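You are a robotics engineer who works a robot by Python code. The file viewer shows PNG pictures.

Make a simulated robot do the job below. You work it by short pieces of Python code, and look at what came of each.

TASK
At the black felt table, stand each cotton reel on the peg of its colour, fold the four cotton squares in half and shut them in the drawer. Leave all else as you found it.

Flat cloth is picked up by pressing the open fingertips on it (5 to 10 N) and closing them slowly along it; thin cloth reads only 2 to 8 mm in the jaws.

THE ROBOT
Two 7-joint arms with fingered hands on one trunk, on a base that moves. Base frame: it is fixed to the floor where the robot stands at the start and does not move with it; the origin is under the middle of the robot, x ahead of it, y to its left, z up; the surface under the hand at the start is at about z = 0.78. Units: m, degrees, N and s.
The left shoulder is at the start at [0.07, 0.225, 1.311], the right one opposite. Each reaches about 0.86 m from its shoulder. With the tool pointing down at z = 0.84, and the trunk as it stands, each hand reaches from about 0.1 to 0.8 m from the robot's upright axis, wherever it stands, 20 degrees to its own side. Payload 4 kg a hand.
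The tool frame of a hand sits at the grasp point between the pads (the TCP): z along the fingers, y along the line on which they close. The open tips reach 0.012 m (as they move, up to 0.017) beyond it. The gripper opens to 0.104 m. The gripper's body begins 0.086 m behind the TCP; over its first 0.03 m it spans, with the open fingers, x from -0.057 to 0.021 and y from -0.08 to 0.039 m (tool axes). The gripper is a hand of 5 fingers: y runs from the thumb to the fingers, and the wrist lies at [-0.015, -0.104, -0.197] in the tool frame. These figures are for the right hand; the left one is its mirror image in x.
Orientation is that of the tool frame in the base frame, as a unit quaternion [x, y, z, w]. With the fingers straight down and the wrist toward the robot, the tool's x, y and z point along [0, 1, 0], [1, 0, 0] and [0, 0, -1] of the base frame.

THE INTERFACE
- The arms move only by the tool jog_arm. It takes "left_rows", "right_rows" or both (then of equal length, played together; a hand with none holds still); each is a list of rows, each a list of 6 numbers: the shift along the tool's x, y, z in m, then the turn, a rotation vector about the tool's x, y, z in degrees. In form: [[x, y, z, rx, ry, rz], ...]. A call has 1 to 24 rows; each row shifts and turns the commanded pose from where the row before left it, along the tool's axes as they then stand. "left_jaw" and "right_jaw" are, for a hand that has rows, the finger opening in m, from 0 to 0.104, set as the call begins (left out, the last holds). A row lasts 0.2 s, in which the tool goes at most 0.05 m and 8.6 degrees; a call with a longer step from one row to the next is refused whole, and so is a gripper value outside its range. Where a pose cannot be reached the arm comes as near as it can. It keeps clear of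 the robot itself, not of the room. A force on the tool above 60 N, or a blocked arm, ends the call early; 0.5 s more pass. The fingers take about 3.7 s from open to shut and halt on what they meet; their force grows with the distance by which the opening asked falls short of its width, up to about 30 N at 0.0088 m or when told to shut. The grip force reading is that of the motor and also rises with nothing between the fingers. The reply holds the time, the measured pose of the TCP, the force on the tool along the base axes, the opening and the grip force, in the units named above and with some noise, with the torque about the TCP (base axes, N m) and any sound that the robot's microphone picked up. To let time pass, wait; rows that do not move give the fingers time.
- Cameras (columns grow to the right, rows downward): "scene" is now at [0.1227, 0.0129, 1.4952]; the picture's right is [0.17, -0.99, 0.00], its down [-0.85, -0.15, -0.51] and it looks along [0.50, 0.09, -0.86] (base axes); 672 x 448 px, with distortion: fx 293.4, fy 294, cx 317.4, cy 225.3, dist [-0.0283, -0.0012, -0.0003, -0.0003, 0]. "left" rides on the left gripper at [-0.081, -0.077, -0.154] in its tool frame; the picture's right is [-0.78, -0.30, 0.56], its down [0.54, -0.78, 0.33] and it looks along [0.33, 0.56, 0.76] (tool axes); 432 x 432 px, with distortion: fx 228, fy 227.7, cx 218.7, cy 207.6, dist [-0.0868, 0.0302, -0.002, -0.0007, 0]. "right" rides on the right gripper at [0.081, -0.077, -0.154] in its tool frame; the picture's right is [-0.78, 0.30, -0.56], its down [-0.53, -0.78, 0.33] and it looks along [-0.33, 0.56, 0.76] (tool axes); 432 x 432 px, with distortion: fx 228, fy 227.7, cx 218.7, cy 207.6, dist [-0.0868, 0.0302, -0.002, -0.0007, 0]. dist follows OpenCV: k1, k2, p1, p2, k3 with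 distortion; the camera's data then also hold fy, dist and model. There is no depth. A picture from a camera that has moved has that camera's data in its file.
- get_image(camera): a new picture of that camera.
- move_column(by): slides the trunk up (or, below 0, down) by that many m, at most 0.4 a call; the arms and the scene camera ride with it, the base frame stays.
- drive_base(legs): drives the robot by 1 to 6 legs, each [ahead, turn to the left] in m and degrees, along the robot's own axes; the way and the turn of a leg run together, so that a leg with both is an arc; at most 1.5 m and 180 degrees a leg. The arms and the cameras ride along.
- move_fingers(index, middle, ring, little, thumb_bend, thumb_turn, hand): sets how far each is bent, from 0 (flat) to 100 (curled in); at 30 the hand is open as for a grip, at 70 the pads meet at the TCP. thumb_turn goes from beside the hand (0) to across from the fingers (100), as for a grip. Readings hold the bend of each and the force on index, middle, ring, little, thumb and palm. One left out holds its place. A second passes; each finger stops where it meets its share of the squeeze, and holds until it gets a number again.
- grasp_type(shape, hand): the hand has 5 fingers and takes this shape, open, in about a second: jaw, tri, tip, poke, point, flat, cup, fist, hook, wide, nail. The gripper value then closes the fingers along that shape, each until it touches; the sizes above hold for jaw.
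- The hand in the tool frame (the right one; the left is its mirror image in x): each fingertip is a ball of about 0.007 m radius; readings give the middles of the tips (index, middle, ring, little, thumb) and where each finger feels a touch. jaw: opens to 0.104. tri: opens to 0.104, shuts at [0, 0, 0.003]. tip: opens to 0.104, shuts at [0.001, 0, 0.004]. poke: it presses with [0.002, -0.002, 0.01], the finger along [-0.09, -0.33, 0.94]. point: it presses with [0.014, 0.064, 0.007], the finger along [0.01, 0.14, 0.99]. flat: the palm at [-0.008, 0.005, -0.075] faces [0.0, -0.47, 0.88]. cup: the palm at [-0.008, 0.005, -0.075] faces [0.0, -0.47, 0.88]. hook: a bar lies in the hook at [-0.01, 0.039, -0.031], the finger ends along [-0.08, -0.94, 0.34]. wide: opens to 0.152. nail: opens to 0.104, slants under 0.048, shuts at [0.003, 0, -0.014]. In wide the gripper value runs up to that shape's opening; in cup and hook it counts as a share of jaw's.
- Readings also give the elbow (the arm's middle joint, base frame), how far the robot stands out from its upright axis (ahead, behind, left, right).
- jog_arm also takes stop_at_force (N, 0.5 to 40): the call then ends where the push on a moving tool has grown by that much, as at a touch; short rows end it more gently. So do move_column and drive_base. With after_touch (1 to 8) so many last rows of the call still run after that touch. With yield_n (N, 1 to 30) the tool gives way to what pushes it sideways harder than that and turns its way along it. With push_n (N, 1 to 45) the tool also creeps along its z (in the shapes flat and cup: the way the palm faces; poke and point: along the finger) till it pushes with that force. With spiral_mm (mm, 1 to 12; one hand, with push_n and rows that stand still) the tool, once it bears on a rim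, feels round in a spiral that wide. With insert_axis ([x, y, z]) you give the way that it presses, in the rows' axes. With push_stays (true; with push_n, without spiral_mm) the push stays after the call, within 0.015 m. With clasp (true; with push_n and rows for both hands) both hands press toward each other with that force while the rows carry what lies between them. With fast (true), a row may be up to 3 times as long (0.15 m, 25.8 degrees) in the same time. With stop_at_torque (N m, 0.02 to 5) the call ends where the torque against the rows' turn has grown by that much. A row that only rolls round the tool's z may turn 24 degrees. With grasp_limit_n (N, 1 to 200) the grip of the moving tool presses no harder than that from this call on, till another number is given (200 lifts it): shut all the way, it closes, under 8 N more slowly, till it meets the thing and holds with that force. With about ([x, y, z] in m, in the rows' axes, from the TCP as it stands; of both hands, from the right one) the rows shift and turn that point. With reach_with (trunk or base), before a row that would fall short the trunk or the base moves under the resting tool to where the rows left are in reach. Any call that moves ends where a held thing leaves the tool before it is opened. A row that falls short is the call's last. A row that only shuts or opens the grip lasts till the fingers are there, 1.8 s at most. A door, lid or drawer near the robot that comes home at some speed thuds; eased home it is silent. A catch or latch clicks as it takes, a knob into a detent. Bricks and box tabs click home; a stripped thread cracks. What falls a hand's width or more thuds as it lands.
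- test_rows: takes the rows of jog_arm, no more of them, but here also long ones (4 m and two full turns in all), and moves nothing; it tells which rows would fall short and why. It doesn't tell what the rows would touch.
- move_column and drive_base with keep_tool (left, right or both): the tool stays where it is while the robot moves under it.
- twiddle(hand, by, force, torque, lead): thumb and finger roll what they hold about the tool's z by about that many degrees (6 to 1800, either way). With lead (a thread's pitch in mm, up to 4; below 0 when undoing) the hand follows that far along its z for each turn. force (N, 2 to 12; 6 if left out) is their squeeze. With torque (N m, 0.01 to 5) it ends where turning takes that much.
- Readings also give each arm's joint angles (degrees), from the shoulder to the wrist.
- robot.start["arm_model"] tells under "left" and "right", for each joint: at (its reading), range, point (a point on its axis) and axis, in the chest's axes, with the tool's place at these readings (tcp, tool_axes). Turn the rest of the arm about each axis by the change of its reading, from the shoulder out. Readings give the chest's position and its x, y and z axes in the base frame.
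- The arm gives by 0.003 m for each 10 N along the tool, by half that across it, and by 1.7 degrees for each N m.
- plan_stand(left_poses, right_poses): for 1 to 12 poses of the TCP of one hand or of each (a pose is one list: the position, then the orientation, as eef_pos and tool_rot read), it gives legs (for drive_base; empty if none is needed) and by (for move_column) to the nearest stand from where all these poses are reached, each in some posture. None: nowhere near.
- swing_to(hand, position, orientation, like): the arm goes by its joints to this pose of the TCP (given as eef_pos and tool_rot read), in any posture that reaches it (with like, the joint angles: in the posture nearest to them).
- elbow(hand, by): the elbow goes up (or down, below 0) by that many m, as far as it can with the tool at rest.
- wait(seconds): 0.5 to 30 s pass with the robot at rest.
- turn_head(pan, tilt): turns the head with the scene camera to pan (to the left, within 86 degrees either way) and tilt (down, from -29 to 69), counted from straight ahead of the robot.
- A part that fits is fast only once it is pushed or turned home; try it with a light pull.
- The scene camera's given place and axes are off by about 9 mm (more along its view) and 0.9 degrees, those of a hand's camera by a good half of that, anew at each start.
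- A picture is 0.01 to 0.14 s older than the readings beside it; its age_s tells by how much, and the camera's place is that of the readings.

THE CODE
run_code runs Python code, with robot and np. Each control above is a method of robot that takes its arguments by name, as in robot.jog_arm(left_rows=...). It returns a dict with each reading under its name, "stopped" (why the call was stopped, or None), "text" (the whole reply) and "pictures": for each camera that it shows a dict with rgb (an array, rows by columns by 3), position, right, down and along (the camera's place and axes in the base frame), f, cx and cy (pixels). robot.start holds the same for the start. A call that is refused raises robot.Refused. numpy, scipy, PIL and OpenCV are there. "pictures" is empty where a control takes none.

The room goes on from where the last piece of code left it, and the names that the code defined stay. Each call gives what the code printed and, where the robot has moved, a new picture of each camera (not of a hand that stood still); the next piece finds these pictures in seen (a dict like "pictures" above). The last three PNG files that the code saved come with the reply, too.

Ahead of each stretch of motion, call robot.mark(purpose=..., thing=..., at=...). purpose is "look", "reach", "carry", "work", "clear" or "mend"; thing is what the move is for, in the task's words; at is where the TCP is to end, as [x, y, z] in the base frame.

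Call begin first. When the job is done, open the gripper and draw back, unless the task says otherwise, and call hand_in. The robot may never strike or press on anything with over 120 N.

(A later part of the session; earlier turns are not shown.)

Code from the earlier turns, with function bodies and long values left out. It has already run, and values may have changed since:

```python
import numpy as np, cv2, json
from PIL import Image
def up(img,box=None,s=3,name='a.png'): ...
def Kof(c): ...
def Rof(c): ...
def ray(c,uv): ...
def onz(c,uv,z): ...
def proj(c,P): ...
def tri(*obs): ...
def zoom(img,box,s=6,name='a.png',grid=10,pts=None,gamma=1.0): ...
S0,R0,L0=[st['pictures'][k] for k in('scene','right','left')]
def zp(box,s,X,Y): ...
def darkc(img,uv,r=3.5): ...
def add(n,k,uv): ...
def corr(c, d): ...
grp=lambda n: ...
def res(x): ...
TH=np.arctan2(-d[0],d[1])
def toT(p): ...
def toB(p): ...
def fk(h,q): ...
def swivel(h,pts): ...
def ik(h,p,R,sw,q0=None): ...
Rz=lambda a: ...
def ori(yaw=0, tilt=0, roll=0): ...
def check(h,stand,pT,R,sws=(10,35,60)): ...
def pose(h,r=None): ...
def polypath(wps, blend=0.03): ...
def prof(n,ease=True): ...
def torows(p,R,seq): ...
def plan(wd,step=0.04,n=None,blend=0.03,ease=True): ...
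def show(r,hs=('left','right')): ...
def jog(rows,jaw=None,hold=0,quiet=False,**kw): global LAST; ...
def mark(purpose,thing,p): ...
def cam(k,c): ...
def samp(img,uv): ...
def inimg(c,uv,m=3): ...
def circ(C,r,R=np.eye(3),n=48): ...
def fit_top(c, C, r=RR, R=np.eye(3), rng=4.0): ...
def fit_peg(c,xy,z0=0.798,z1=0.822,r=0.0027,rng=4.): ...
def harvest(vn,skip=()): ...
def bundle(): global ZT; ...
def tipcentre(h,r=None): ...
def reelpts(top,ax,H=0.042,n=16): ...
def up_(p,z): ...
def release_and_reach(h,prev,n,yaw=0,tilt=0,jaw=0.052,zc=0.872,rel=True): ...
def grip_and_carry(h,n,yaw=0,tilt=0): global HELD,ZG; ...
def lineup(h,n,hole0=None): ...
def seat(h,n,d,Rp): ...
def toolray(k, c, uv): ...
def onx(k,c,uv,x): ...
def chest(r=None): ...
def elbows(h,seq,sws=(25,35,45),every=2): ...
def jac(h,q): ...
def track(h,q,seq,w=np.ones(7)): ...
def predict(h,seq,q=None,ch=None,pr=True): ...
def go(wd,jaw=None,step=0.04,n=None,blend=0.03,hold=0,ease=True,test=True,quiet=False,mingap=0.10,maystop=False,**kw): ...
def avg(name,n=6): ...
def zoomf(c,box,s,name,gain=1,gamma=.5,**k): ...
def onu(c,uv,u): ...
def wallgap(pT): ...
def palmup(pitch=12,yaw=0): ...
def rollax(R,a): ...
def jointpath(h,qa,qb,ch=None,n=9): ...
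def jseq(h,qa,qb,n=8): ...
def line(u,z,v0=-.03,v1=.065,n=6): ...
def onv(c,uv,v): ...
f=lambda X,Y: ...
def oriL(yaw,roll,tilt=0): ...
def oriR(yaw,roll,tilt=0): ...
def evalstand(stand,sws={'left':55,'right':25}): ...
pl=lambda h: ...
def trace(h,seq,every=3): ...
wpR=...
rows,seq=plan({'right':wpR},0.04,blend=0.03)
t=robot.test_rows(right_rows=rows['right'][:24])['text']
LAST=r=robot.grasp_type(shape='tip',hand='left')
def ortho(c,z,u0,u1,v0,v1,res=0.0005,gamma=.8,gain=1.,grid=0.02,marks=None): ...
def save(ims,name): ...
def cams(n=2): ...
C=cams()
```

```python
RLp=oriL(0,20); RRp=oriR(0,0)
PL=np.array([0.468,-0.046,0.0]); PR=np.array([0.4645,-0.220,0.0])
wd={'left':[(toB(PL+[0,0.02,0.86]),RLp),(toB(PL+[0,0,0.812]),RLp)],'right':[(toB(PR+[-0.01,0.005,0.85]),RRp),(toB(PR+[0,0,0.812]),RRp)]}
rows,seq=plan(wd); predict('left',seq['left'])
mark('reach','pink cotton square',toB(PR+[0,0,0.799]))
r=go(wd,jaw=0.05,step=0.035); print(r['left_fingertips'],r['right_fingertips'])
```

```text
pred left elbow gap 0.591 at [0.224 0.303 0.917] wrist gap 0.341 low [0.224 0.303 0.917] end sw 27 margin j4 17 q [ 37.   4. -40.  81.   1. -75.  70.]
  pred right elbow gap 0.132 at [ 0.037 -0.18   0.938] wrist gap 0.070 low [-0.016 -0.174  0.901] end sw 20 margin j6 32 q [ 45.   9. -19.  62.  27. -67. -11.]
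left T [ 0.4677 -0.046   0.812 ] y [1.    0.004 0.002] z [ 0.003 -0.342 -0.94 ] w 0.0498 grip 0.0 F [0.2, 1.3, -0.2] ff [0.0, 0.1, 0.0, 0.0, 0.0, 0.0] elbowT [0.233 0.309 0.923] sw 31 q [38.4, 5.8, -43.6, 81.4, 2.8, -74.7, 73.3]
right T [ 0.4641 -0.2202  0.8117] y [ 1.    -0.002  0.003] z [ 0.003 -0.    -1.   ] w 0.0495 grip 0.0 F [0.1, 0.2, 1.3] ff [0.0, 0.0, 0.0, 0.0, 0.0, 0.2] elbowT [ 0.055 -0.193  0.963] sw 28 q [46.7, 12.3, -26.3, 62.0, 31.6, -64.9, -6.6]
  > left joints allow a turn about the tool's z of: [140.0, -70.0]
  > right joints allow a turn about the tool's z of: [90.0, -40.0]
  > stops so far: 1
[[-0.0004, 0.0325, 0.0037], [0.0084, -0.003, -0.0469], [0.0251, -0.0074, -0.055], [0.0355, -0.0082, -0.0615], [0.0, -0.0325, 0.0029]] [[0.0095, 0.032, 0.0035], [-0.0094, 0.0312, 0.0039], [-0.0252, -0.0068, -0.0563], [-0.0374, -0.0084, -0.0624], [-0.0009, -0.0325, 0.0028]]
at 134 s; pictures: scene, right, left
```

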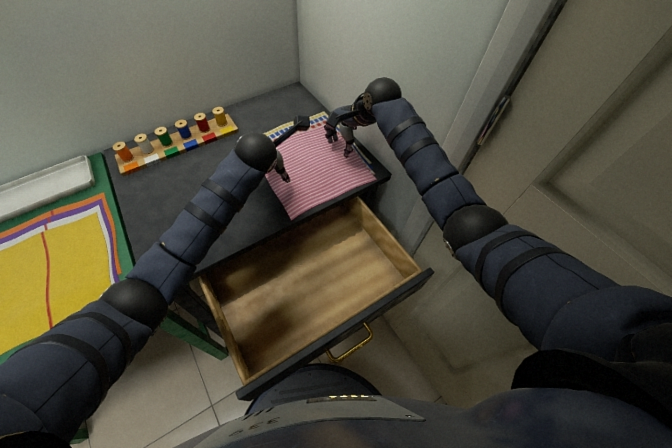

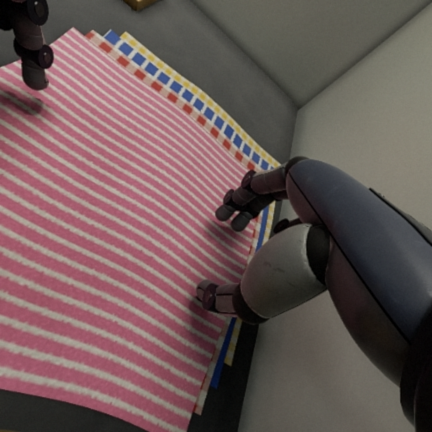

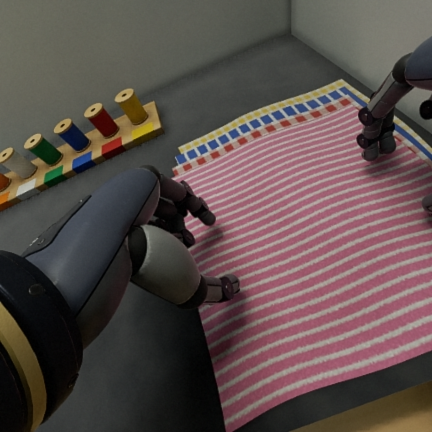

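```python
mark('reach','pink cotton square',toB(PR+[0,0,0.798]))
r=go({'left':[(toB(PL+[0,0,0.803]),RLp)],'right':[(toB(PR+[0,0,0.803]),RRp)]},n=2,quiet=True)
r=jog({'left':[[0]*6]*8,'right':[[0]*6]*8},push_n=6)
print(r['left_fingertips'],r['right_fingertips'],r.get('left_touch'),r.get('right_touch'))
C1=cams()
save([ortho(C1[k],0.789,.31,.68,-.33,.03) for k in 'LR'],'a.png')
```

```text
left T [ 0.4682 -0.0498  0.7937] y [ 1.    -0.007  0.001] z [-0.002 -0.342 -0.94 ] w 0.0496 grip 0.1 F [0.5, -0.2, 5.7] ff [0.0, 0.0, 0.0, 0.1, 0.0, 0.1] elbowT [0.229 0.307 0.921] sw 31 q [37.8, 5.1, -43.9, 78.4, 2.2, -71.4, 73.3]
right T [ 0.4644 -0.2197  0.7955] y [ 1.    -0.002  0.003] z [ 0.003 -0.    -1.   ] w 0.0495 grip 0.0 F [0.0, 0.4, 1.8] ff [0.0, 0.1, 0.0, 0.0, 0.1, 0.0] elbowT [ 0.054 -0.189  0.96 ] sw 28 q [46.0, 11.8, -26.4, 59.9, 31.5, -62.4, -7.5]
  > left joints allow a turn about the tool's z of: [70.0, -60.0]
  > right joints allow a turn about the tool's z of: [90.0, -40.0]
  > stops so far: 1
[[-0.0004, 0.0325, 0.0037], [0.0084, -0.003, -0.0469], [0.0251, -0.0074, -0.055], [0.0355, -0.0082, -0.0615], [0.0, -0.0325, 0.0029]] [[0.0095, 0.032, 0.0035], [-0.0094, 0.0312, 0.0039], [-0.0252, -0.0068, -0.0563], [-0.0374, -0.0084, -0.0624], [-0.0009, -0.0325, 0.0028]] None None
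at 137 s; pictures: scene, right, left, a.png
```

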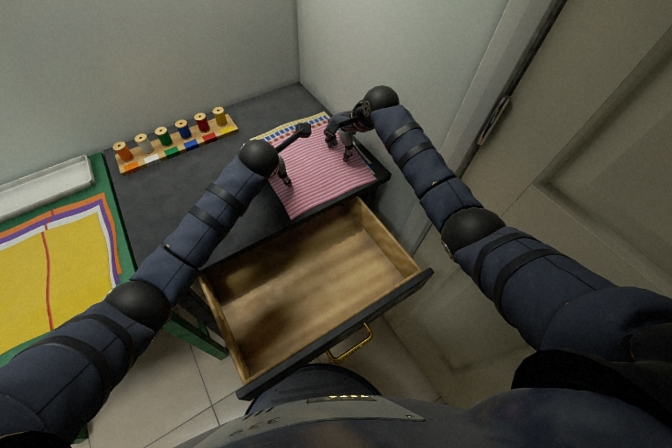

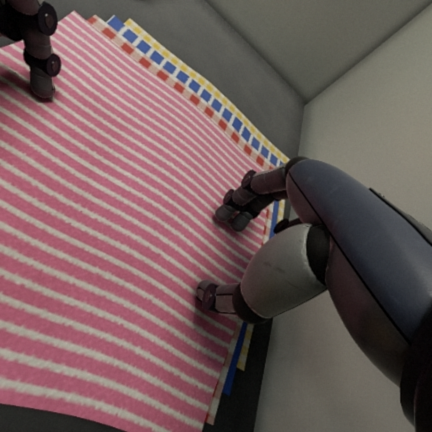

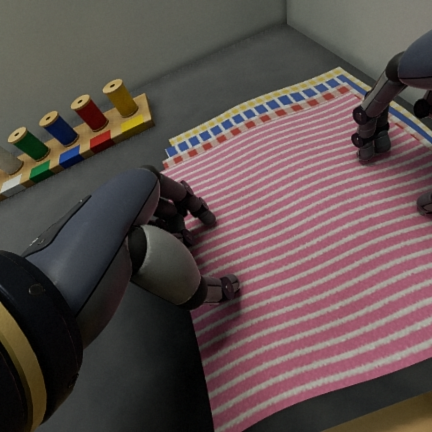

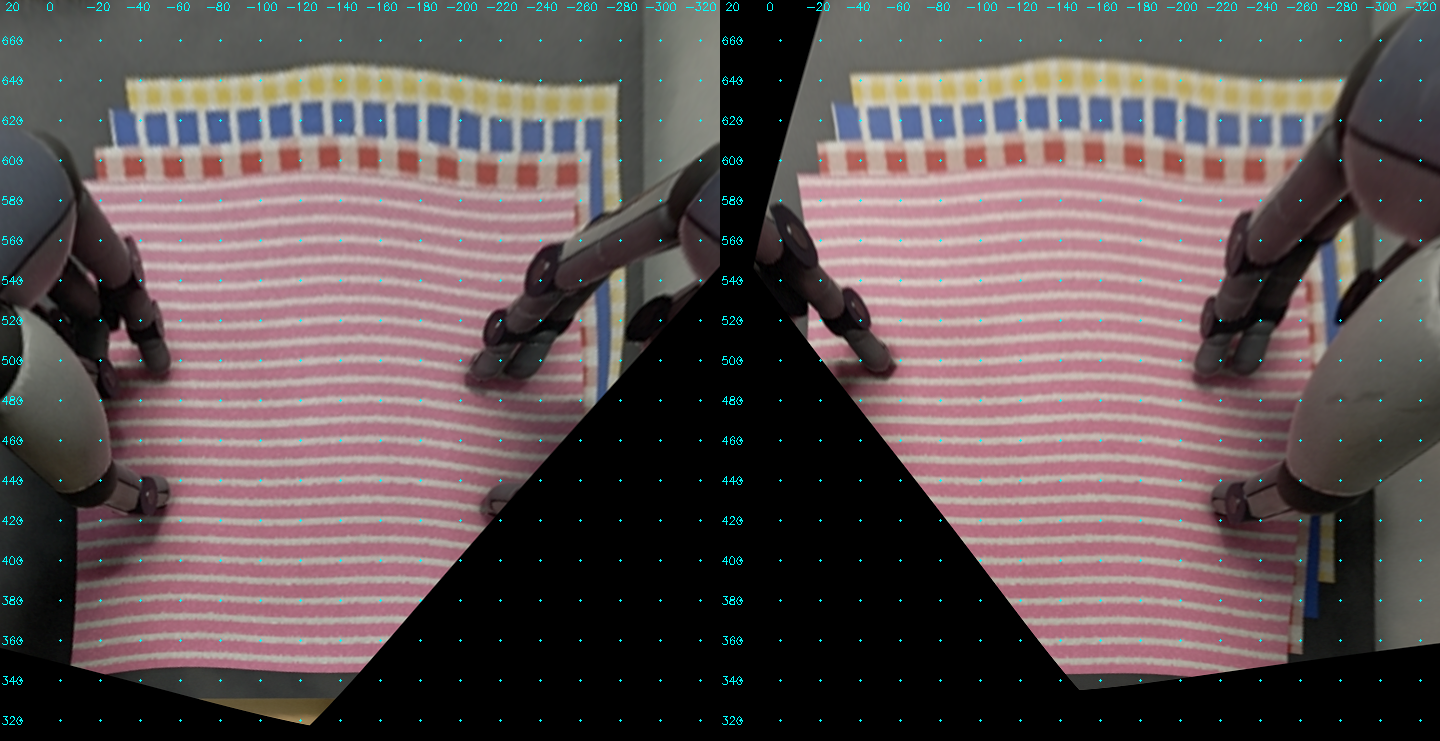

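```python
mark('work','pink cotton square',toB(PR+[0,0,0.793]))
r=jog({'left':[[0]*6]*7,'right':[[0]*6]*7},push_n=7)
print(r['left_fingertips'],r['right_fingertips'],r.get('left_touch'),r.get('right_touch'))
print([l for l in r['text'].split('\n') if 'force' in l or 'push' in l])
```

```text
left T [ 0.4679 -0.0497  0.7933] y [ 1.    -0.008  0.002] z [-0.001 -0.344 -0.939] w 0.05 grip 0.1 F [0.2, 1.9, 5.9] ff [0.0, 0.0, 0.0, 0.0, 0.1, 0.1] elbowT [0.229 0.307 0.921] sw 31 q [37.7, 5.1, -43.9, 78.2, 2.1, -71.2, 73.3]
right T [ 0.4648 -0.2194  0.794 ] y [ 1.    -0.005  0.004] z [ 0.004 -0.002 -1.   ] w 0.0496 grip 0.0 F [-0.7, 0.8, 7.2] ff [0.0, 0.0, 0.1, 0.1, 0.0, 0.1] elbowT [ 0.055 -0.188  0.96 ] sw 28 q [46.0, 11.6, -26.4, 59.4, 31.4, -61.9, -7.6]
  > left joints allow a turn about the tool's z of: [70.0, -60.0]
  > right joints allow a turn about the tool's z of: [90.0, -40.0]
  > stops so far: 1
[[-0.0004, 0.0325, 0.0037], [0.0084, -0.003, -0.0469], [0.0251, -0.0074, -0.055], [0.0355, -0.0082, -0.0615], [-0.0014, -0.033, 0.0026]] [[0.0095, 0.032, 0.0035], [-0.0078, 0.0309, 0.0042], [-0.0252, -0.0068, -0.0563], [-0.0374, -0.0084, -0.0624], [-0.0001, -0.0322, 0.0039]] None None
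['left_wrist_force: [0.2, 1.9, 5.9]', 'left_mean force: [0.29, 0.92, 6.45]', 'left_finger_force: 0.1', 'left_finger forces: [0.0, 0.0, 0.0, 0.0, 0.1, 0.1]', 'right_wrist_force: [-0.7, 0.8, 7.2]', 'right_mean force: [-0.51, 0.78, 5.48]', 'right_finger_force: 0.0', 'right_finger forces: [0.0, 0.0, 0.1, 0.1, 0.0, 0.1]']
at 139 s; pictures: scene
```

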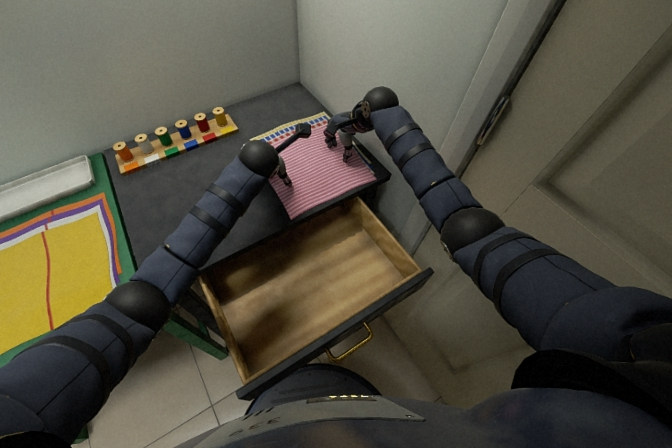

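```python
r=jog({'left':[[0]*6]*3,'right':[[0]*6]*3},jaw=0.028,push_n=7,grasp_limit_n=20)
print(r['left_fingertips'],r['right_fingertips'])
C2=cams()
save([ortho(C2[k],0.789,.31,.68,-.33,.03) for k in 'LR'],'a.png')
zoom(C2['L']['rgb'],(150,50,432,432),3,'b.png',grid=0)
```

```text
left T [ 0.4679 -0.0514  0.7913] y [ 1.    -0.007  0.006] z [ 0.003 -0.345 -0.939] w 0.0153 grip 0.9 F [0.9, 1.4, 8.0] ff [0.1, 0.1, 0.1, 0.0, 0.1, 0.1] elbowT [0.228 0.306 0.92 ] sw 31 q [37.6, 4.8, -44.0, 77.7, 1.6, -70.6, 73.6]
right T [ 0.4652 -0.2195  0.7919] y [ 1.    -0.002  0.008] z [ 0.008 -0.001 -1.   ] w 0.0145 grip 0.6 F [2.2, 0.4, 7.9] ff [0.1, 0.0, 0.0, 0.0, 0.0, 0.0] elbowT [ 0.054 -0.188  0.959] sw 28 q [45.9, 11.6, -26.4, 59.1, 31.5, -61.3, -7.8]
  > left joints allow a turn about the tool's z of: [60.0, -60.0]
  > right joints allow a turn about the tool's z of: [90.0, -40.0]
  > stops so far: 1
[[-0.0014, 0.0102, 0.003], [0.0084, -0.0021, -0.0499], [0.0243, -0.0058, -0.0585], [0.0363, -0.0061, -0.0641], [-0.001, -0.0097, 0.0015]] [[0.0075, 0.0109, 0.002], [-0.0088, 0.0116, 0.0032], [-0.0248, -0.006, -0.0586], [-0.0361, -0.0064, -0.064], [0.0008, -0.0069, 0.0]]
at 141 s; pictures: scene, right, left, a.png, b.png
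```

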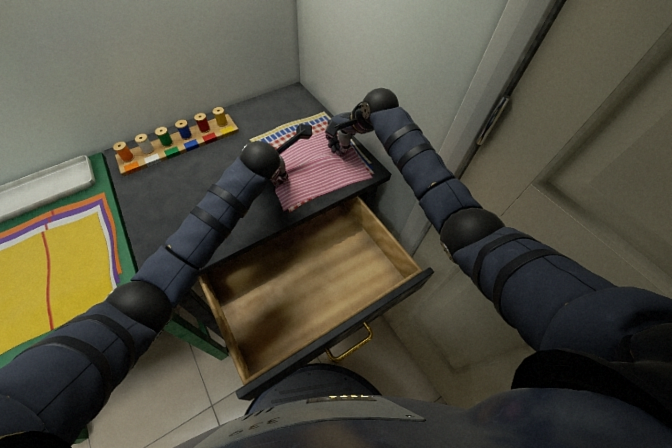

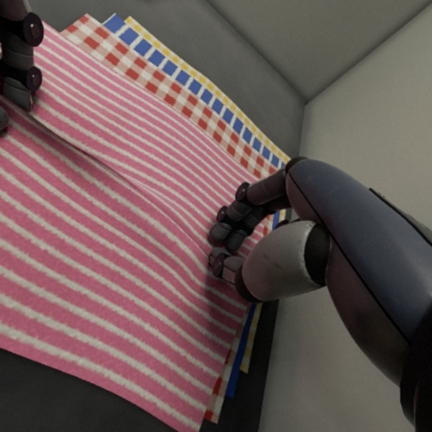

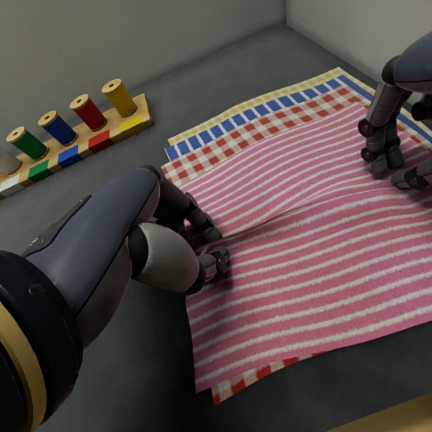

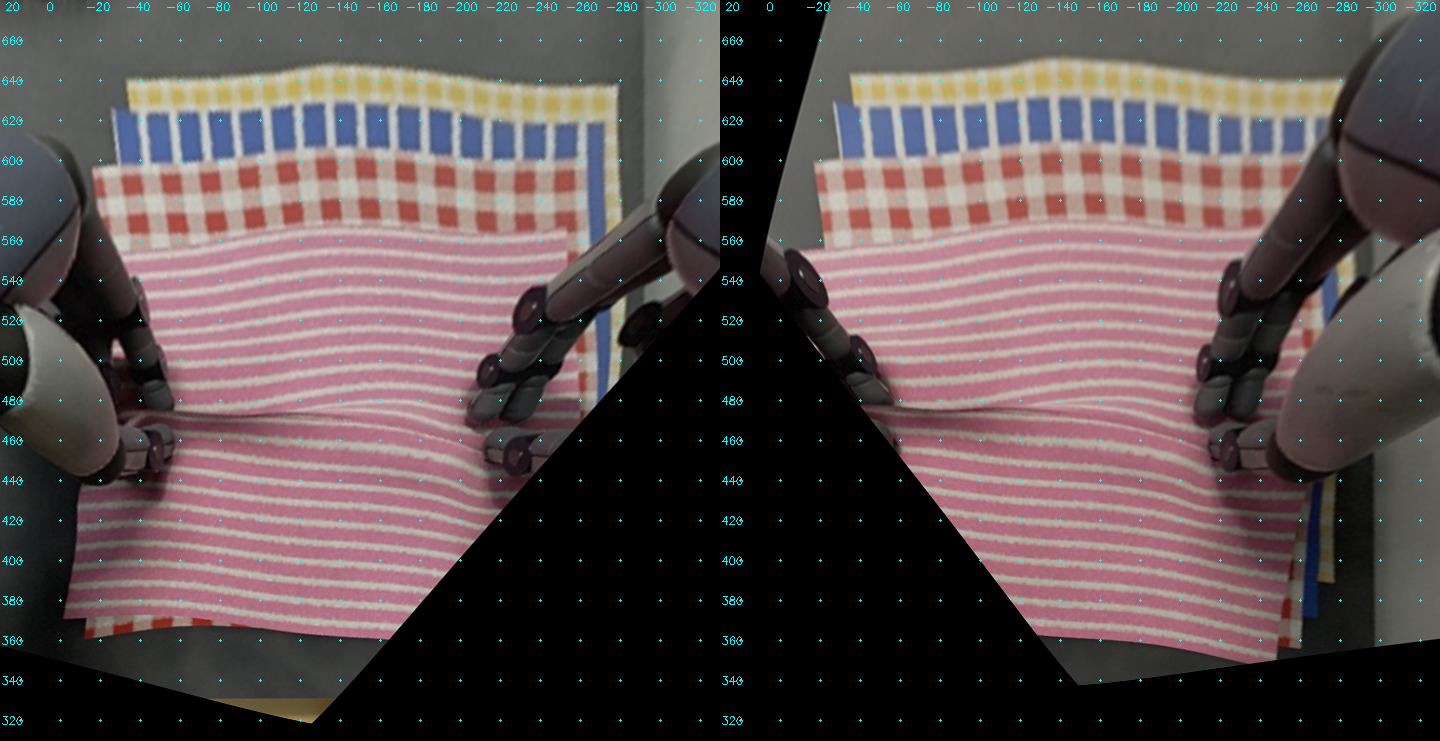

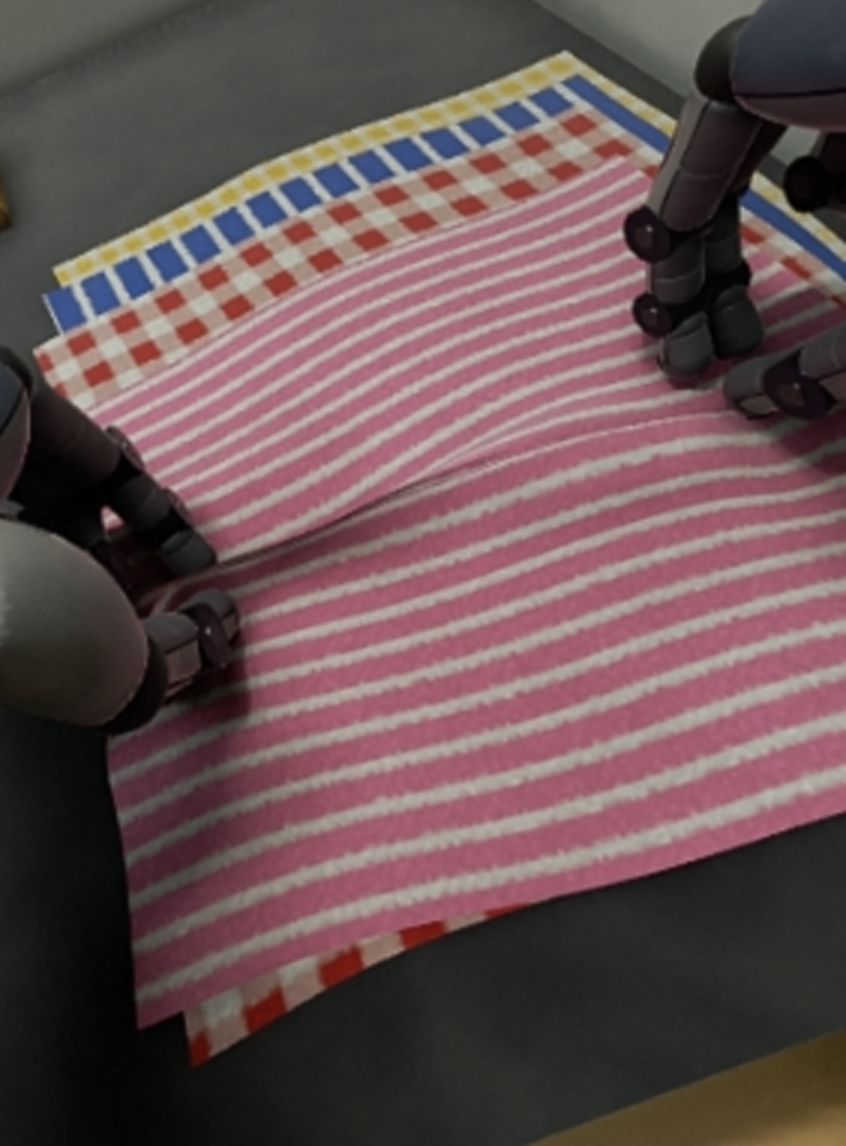

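```python
C2=cams(5)
a=zoomf(C2['R'],(170,180,300,310),5,'a.png',gain=1.6,gamma=.7,grid=0)
b=zoomf(C2['L'],(150,180,280,310),5,'a.png',gain=1.6,gamma=.7,grid=0)
c_=zoomf(C2['L'],(302,100,432,230),5,'a.png',gain=1.4,gamma=.7,grid=0)
d=zoomf(C2['R'],(0,50,130,180),5,'a.png',gain=1.4,gamma=.7,grid=0)
save(np.vstack([np.hstack([b,a]),np.hstack([d,c_])]),'a.png')
print(r['text'])
```

```text
time_s: 141.4
left_eef_pos: [0.4705, 0.0153, 0.7913]
left_tool_rot: [0.648, 0.741, -0.113, 0.134]
left_wrist_force: [0.9, 1.4, 8.0]
left_mean force: [0.85, 1.46, 7.57]
left_wrist_torque: [-0.1, 0.24, -0.15]
left_width: 0.0153
left_finger_force: 0.9
left_shape: tip
left_bend: [69.0, 95.0, 97.0, 98.0, 65.0, 100.0]
left_finger forces: [0.1, 0.1, 0.1, 0.0, 0.1, 0.1]
left_fingertips: [[-0.0014, 0.0102, 0.003], [0.0084, -0.0021, -0.0499], [0.0243, -0.0058, -0.0585], [0.0363, -0.0061, -0.0641], [-0.001, -0.0097, 0.0015]]
left_joint angles: [37.6, 4.8, -44.0, 77.7, 1.6, -70.6, 73.6]
left_elbow: [0.182, 0.335, 0.92]
right_eef_pos: [0.4916, -0.1515, 0.7919]
right_tool_rot: [0.656, 0.755, 0.003, 0.003]
right_wrist_force: [2.2, 0.4, 7.9]
right_mean force: [2.22, 0.32, 7.89]
right_wrist_torque: [-0.12, 0.21, -0.08]
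right_width: 0.0145
right_finger_force: 0.6
right_shape: tri
right_bend: [69.0, 68.0, 97.0, 98.0, 65.0, 100.0]
right_finger forces: [0.1, 0.0, 0.0, 0.0, 0.0, 0.0]
right_fingertips: [[0.0075, 0.0109, 0.002], [-0.0088, 0.0116, 0.0032], [-0.0248, -0.006, -0.0586], [-0.0361, -0.0064, -0.064], [0.0008, -0.0069, 0.0]]
right_joint angles: [45.9, 11.6, -26.4, 59.1, 31.5, -61.3, -7.8]
right_elbow: [0.08, -0.178, 0.959]
left joints allow a turn about the tool's z of: [60.0, -60.0]
right joints allow a turn about the tool's z of: [90.0, -40.0]
trunk travel left (down, up): [-0.668, 0.272]
robot x, y, heading: [-0.1547, 0.1735, -14.9]
stands out: [0.76, 0.27, 0.31, 0.35]
chest position: [-0.1542, 0.1767, 1.1727]
chest axes: [[0.9666, -0.2563, 0.0016], [0.2563, 0.9666, -0.0003], [-0.0015, 0.0007, 1.0]]
head pan, tilt: [-8.0, 57.0]
stops so far: 1
at 141 s; pictures: a.png
```

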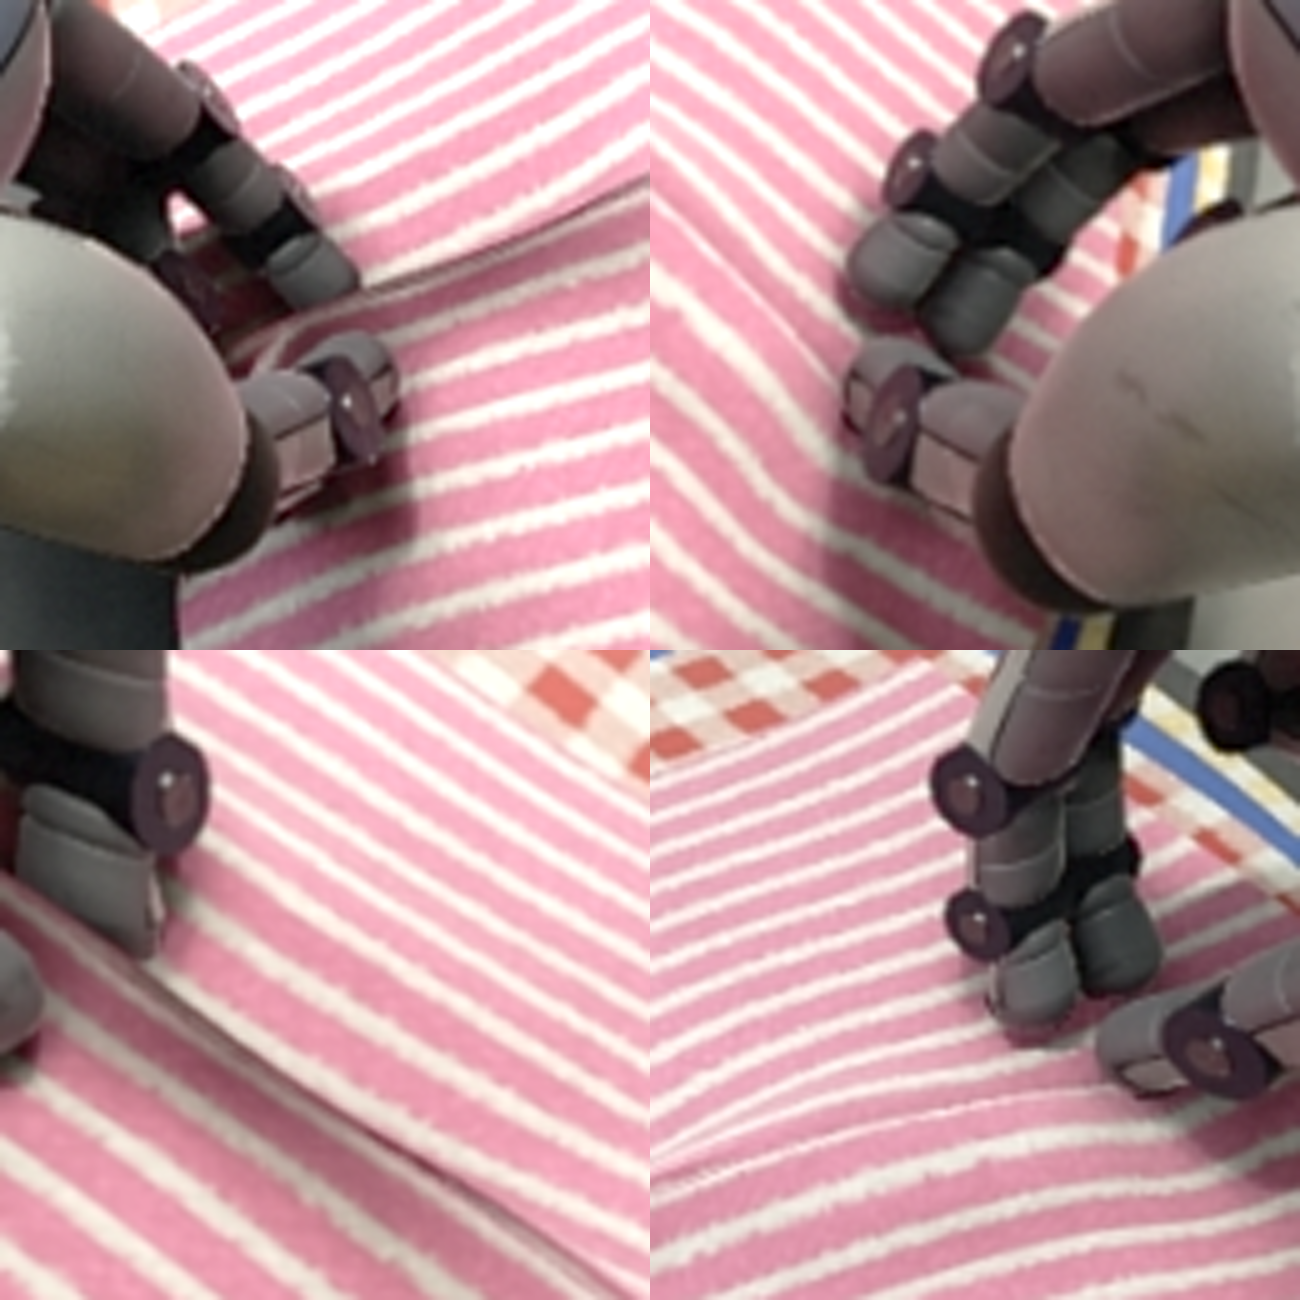

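```python
r=jog({'left':[[0]*6]*3,'right':[[0]*6]*3},jaw=0.0,push_n=6,grasp_limit_n=20)
print(r['left_fingertips'],r['right_fingertips'])
pl,_=pose('left'); pr,_=pose('right')
mark('work','pink cotton square',pr+[0,0,0.14])
r=go({'left':[(pl+[0,0,0.032],RLp)],'right':[(pr+[0,0,0.032],RRp)]},step=0.01)
C3=cams()
save([ortho(C3[k],0.789,.31,.68,-.33,.03) for k in 'LR'],'a.png')
```

```text
STOPPED stopped in row 3 (right hand): the held thing left the tool; the commanded pose is now the measured one
left T [ 0.4677 -0.0517  0.7916] y [ 1.    -0.005  0.002] z [-0.    -0.344 -0.939] w 0.009 grip 19.8 F [-0.7, 0.0, 2.6] ff [0.1, 0.0, 0.0, 0.0, 0.0, 0.1] elbowT [0.227 0.305 0.92 ] sw 31 q [37.7, 4.8, -44.0, 77.8, 1.8, -71.0, 73.4]
right T [ 0.465  -0.2199  0.7935] y [ 1.    -0.002  0.013] z [ 0.013  0.    -1.   ] w 0.0 grip 0.1 F [0.7, 0.5, 6.0] ff [0.0, 0.1, 0.0, 0.0, 0.0, 0.0] elbowT [ 0.053 -0.188  0.959] sw 28 q [45.7, 11.7, -26.3, 59.6, 31.5, -61.6, -7.7]
  > left joints allow a turn about the tool's z of: [70.0, -60.0]
  > right joints allow a turn about the tool's z of: [90.0, -40.0]
  > stops so far: 1
  > stopped in row 3 (right hand): the held thing left the tool; the commanded pose is now the measured one
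[[-0.0011, 0.0066, 0.0024], [0.0091, -0.0029, -0.0581], [0.0247, -0.0046, -0.0642], [0.0369, -0.0058, -0.0696], [-0.0019, -0.0069, 0.0016]] [[0.0092, 0.0064, 0.0044], [-0.0088, 0.0051, 0.0038], [-0.0248, -0.0075, -0.0562], [-0.036, -0.0078, -0.0619], [0.0007, -0.0045, 0.0025]]
  pred right elbow gap 0.118 at [ 0.058 -0.194  0.968] wrist gap 0.070 low [ 0.053 -0.189  0.96 ] end sw 28 margin j2 35 q [ 48.  12. -26.  63.  32. -67.  -6.]
left T [ 0.4678 -0.0516  0.8223] y [ 1.    -0.005 -0.001] z [-0.003 -0.341 -0.94 ] w 0.0061 grip 19.6 F [0.4, 0.2, -2.2] ff [0.0, 0.0, 0.0, 0.0, 0.1, 0.0] elbowT [0.234 0.303 0.926] sw 30 q [39.2, 4.8, -42.8, 81.4, 2.9, -75.8, 72.1]
right T [ 0.4647 -0.2205  0.8221] y [ 1.    -0.005 -0.007] z [-0.007 -0.004 -1.   ] w 0.0 grip 2.4 F [-0.1, 1.7, -0.1] ff [0.0, 0.0, 0.0, 0.1, 0.0, 0.0] elbowT [ 0.058 -0.193  0.967] sw 28 q [47.5, 12.3, -26.3, 62.6, 31.4, -66.6, -6.1]
  > left joints allow a turn about the tool's z of: [140.0, -60.0]
  > right joints allow a turn about the tool's z of: [100.0, -50.0]
  > stops so far: 1
at 144 s; pictures: scene, right, left, a.png
```

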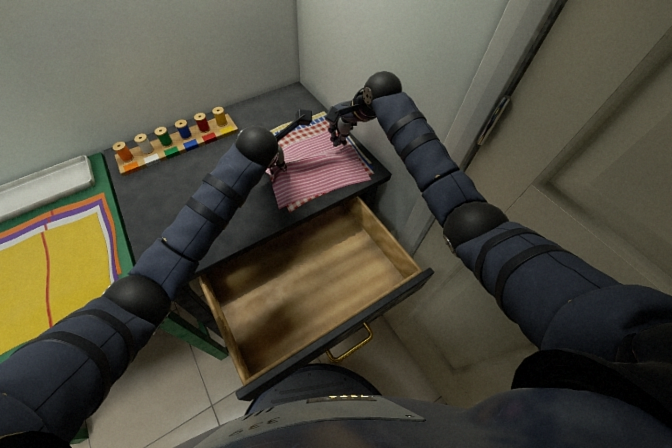

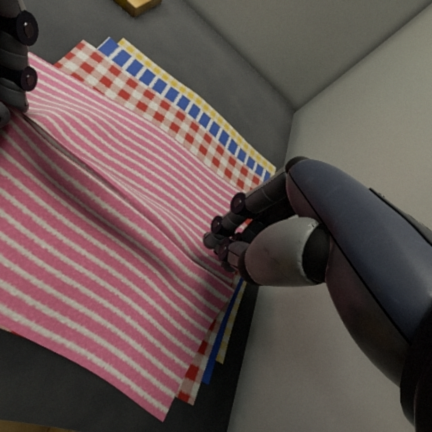

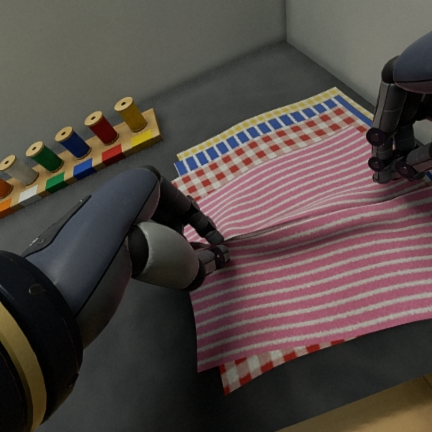

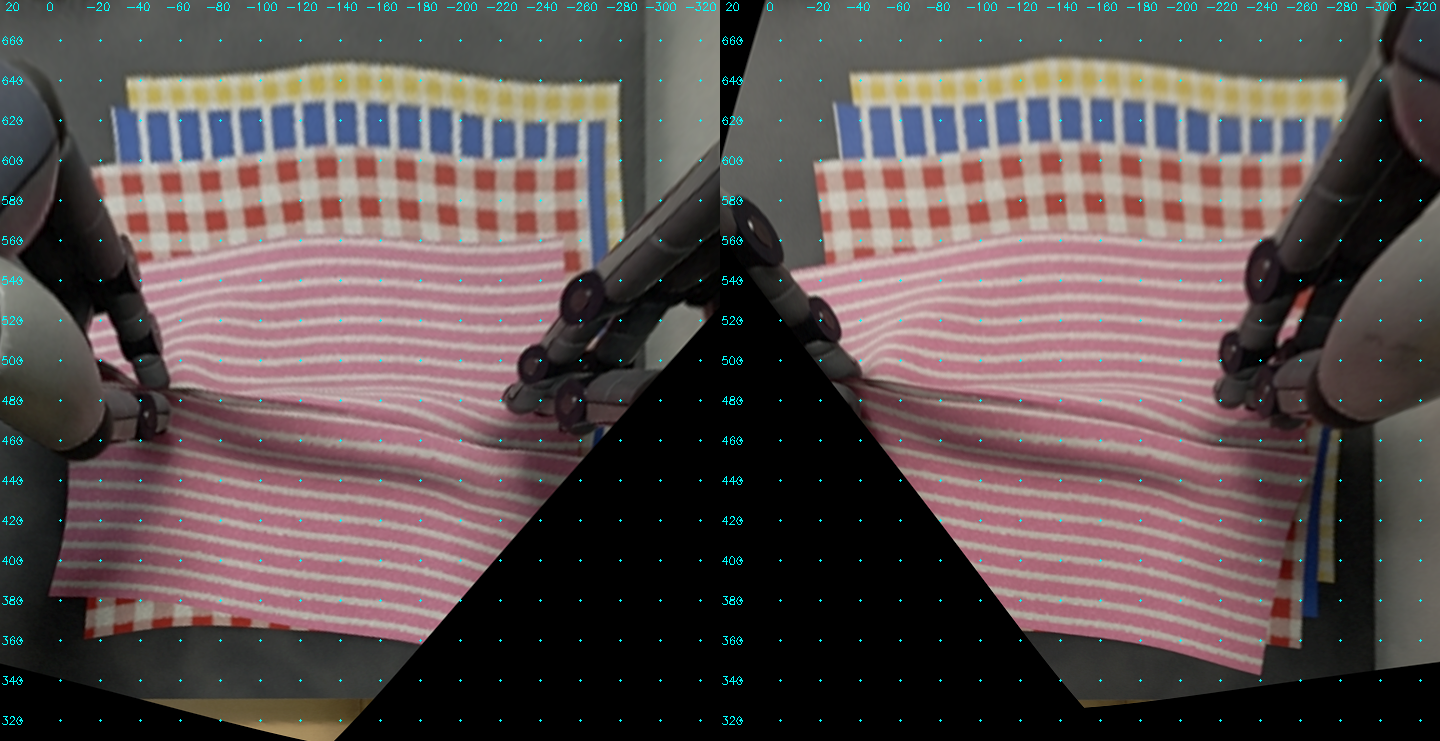

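```python
mark('mend','pink cotton square',toB([0.454,-0.218,0.794]))
LAST=r=robot.grasp_type(shape='tip',hand='right')
PR=np.array([0.454,-0.218,0.])
r=go({'right':[(toB(PR+[0,0,0.818]),RRp)]},n=9,jaw=0.044)
r=go({'right':[(toB(PR+[0,0,0.799]),RRp)]},step=0.01)
r=jog({'right':[[0]*6]*9},push_n=7)
print(r['right_fingertips'])
C4=cams()
save([ortho(C4[k],0.789,.31,.68,-.33,.03) for k in 'LR'],'a.png')
```

```text
pred right elbow gap 0.116 at [ 0.047 -0.196  0.958] wrist gap 0.071 low [ 0.047 -0.196  0.958] end sw 29 margin j2 35 q [ 45.  13. -26.  66.  32. -67.  -5.]
right T [ 0.4546 -0.2182  0.8178] y [ 1.    -0.005  0.   ] z [ 0.     0.003 -1.   ] w 0.0444 grip 0.0 F [1.3, 1.0, 1.3] ff [0.1, 0.0, 0.0, 0.0, 0.0, 0.0] elbowT [ 0.047 -0.196  0.958] sw 28 q [45.3, 13.3, -25.9, 65.9, 31.6, -67.1, -5.4]
  > right joints allow a turn about the tool's z of: [100.0, -50.0]
  > stops so far: 1
  pred right elbow gap 0.118 at [ 0.046 -0.194  0.955] wrist gap 0.072 low [ 0.045 -0.193  0.953] end sw 28 margin j2 36 q [ 44.  13. -26.  64.  31. -64.  -6.]
right T [ 0.4538 -0.218   0.7995] y [ 1.     0.005 -0.003] z [-0.003  0.003 -1.   ] w 0.0444 grip 0.0 F [0.2, 0.3, 1.7] ff [0.0, 0.0, 0.1, 0.1, 0.0, 0.0] elbowT [ 0.044 -0.192  0.954] sw 28 q [44.3, 13.1, -26.1, 64.0, 31.9, -64.6, -6.8]
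  > right joints allow a turn about the tool's z of: [100.0, -50.0]
  > stops so far: 1
right T [ 0.4537 -0.218   0.7935] y [1.    0.005 0.   ] z [ 0.     0.003 -1.   ] w 0.0439 grip 0.1 F [-1.3, -0.4, 6.8] ff [0.1, 0.0, 0.0, 0.1, 0.0, 0.0] elbowT [ 0.044 -0.191  0.953] sw 28 q [44.1, 12.8, -26.1, 63.0, 31.8, -63.5, -7.3]
  > right joints allow a turn about the tool's z of: [100.0, -50.0]
  > stops so far: 1
[[-0.0004, 0.0288, 0.0037], [-0.0085, -0.0034, -0.0482], [-0.0253, -0.0076, -0.055], [-0.0367, -0.0076, -0.0623], [-0.0001, -0.0299, 0.0032]]
at 151 s; pictures: scene, right, a.png
```

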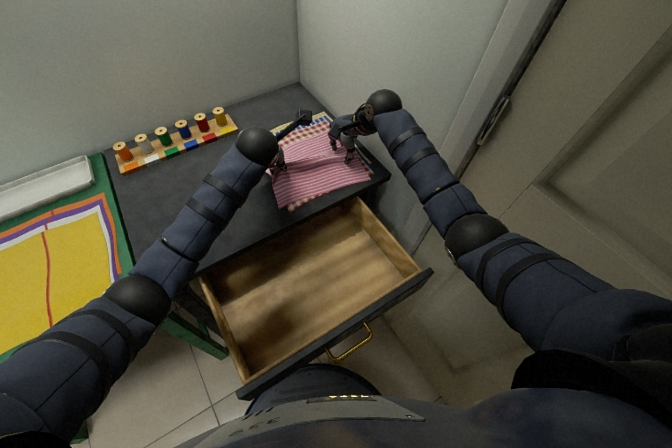

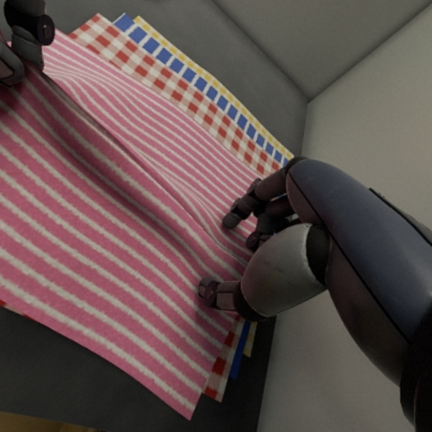

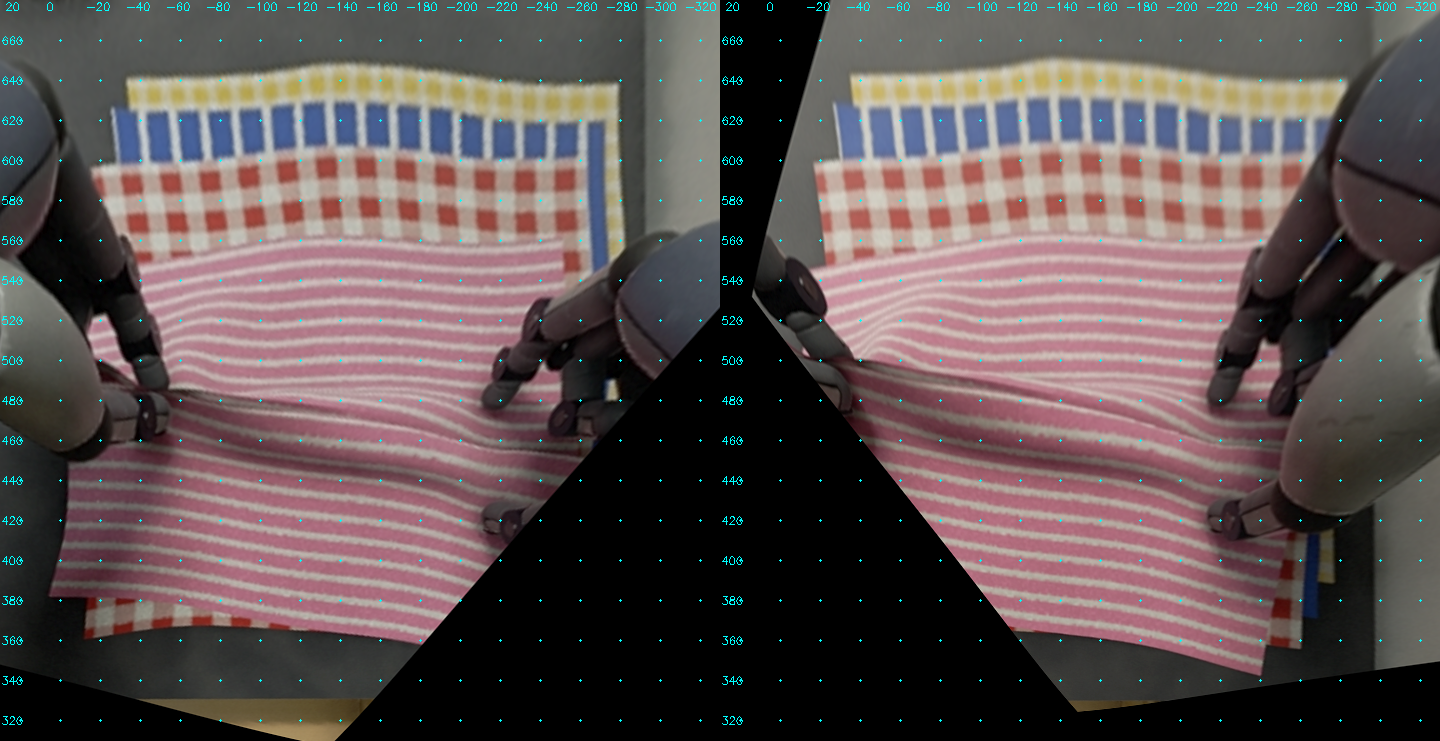

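```python
r=jog({'right':[[0]*6]*6},jaw=0.0,push_n=7,grasp_limit_n=7.5)
print(r['right_fingertips'],r['right_bend'],r['time_s'])
C5=cams(3)
a=zoomf(C5['R'],(170,180,300,310),5,'a.png',gain=1.6,gamma=.7,grid=0)
c_=zoomf(C5['L'],(302,110,432,240),5,'a.png',gain=1.4,gamma=.7,grid=0)
save([c_,a],'b.png')
save([ortho(C5[k],0.789,.31,.68,-.33,.03) for k in 'LR'],'a.png')
```

```text
right T [ 0.4536 -0.2171  0.7934] y [ 1.     0.005 -0.003] z [-0.003  0.003 -1.   ] w 0.0027 grip 7.4 F [-1.6, 1.9, 7.1] ff [0.1, 0.1, 0.0, 0.0, 0.0, 0.0] elbowT [ 0.044 -0.191  0.953] sw 28 q [44.1, 12.8, -26.1, 63.0, 31.8, -63.6, -7.2]
  > right joints allow a turn about the tool's z of: [100.0, -50.0]
  > stops so far: 1
[[0.0049, 0.0007, 0.0021], [-0.0093, -0.0027, -0.058], [-0.0252, -0.0041, -0.0647], [-0.0378, -0.0066, -0.0697], [-0.0009, -0.0202, 0.0025]] [71.0, 100.0, 100.0, 100.0, 62.0, 100.0] 154.7
at 155 s; pictures: scene, right, b.png, a.png
```

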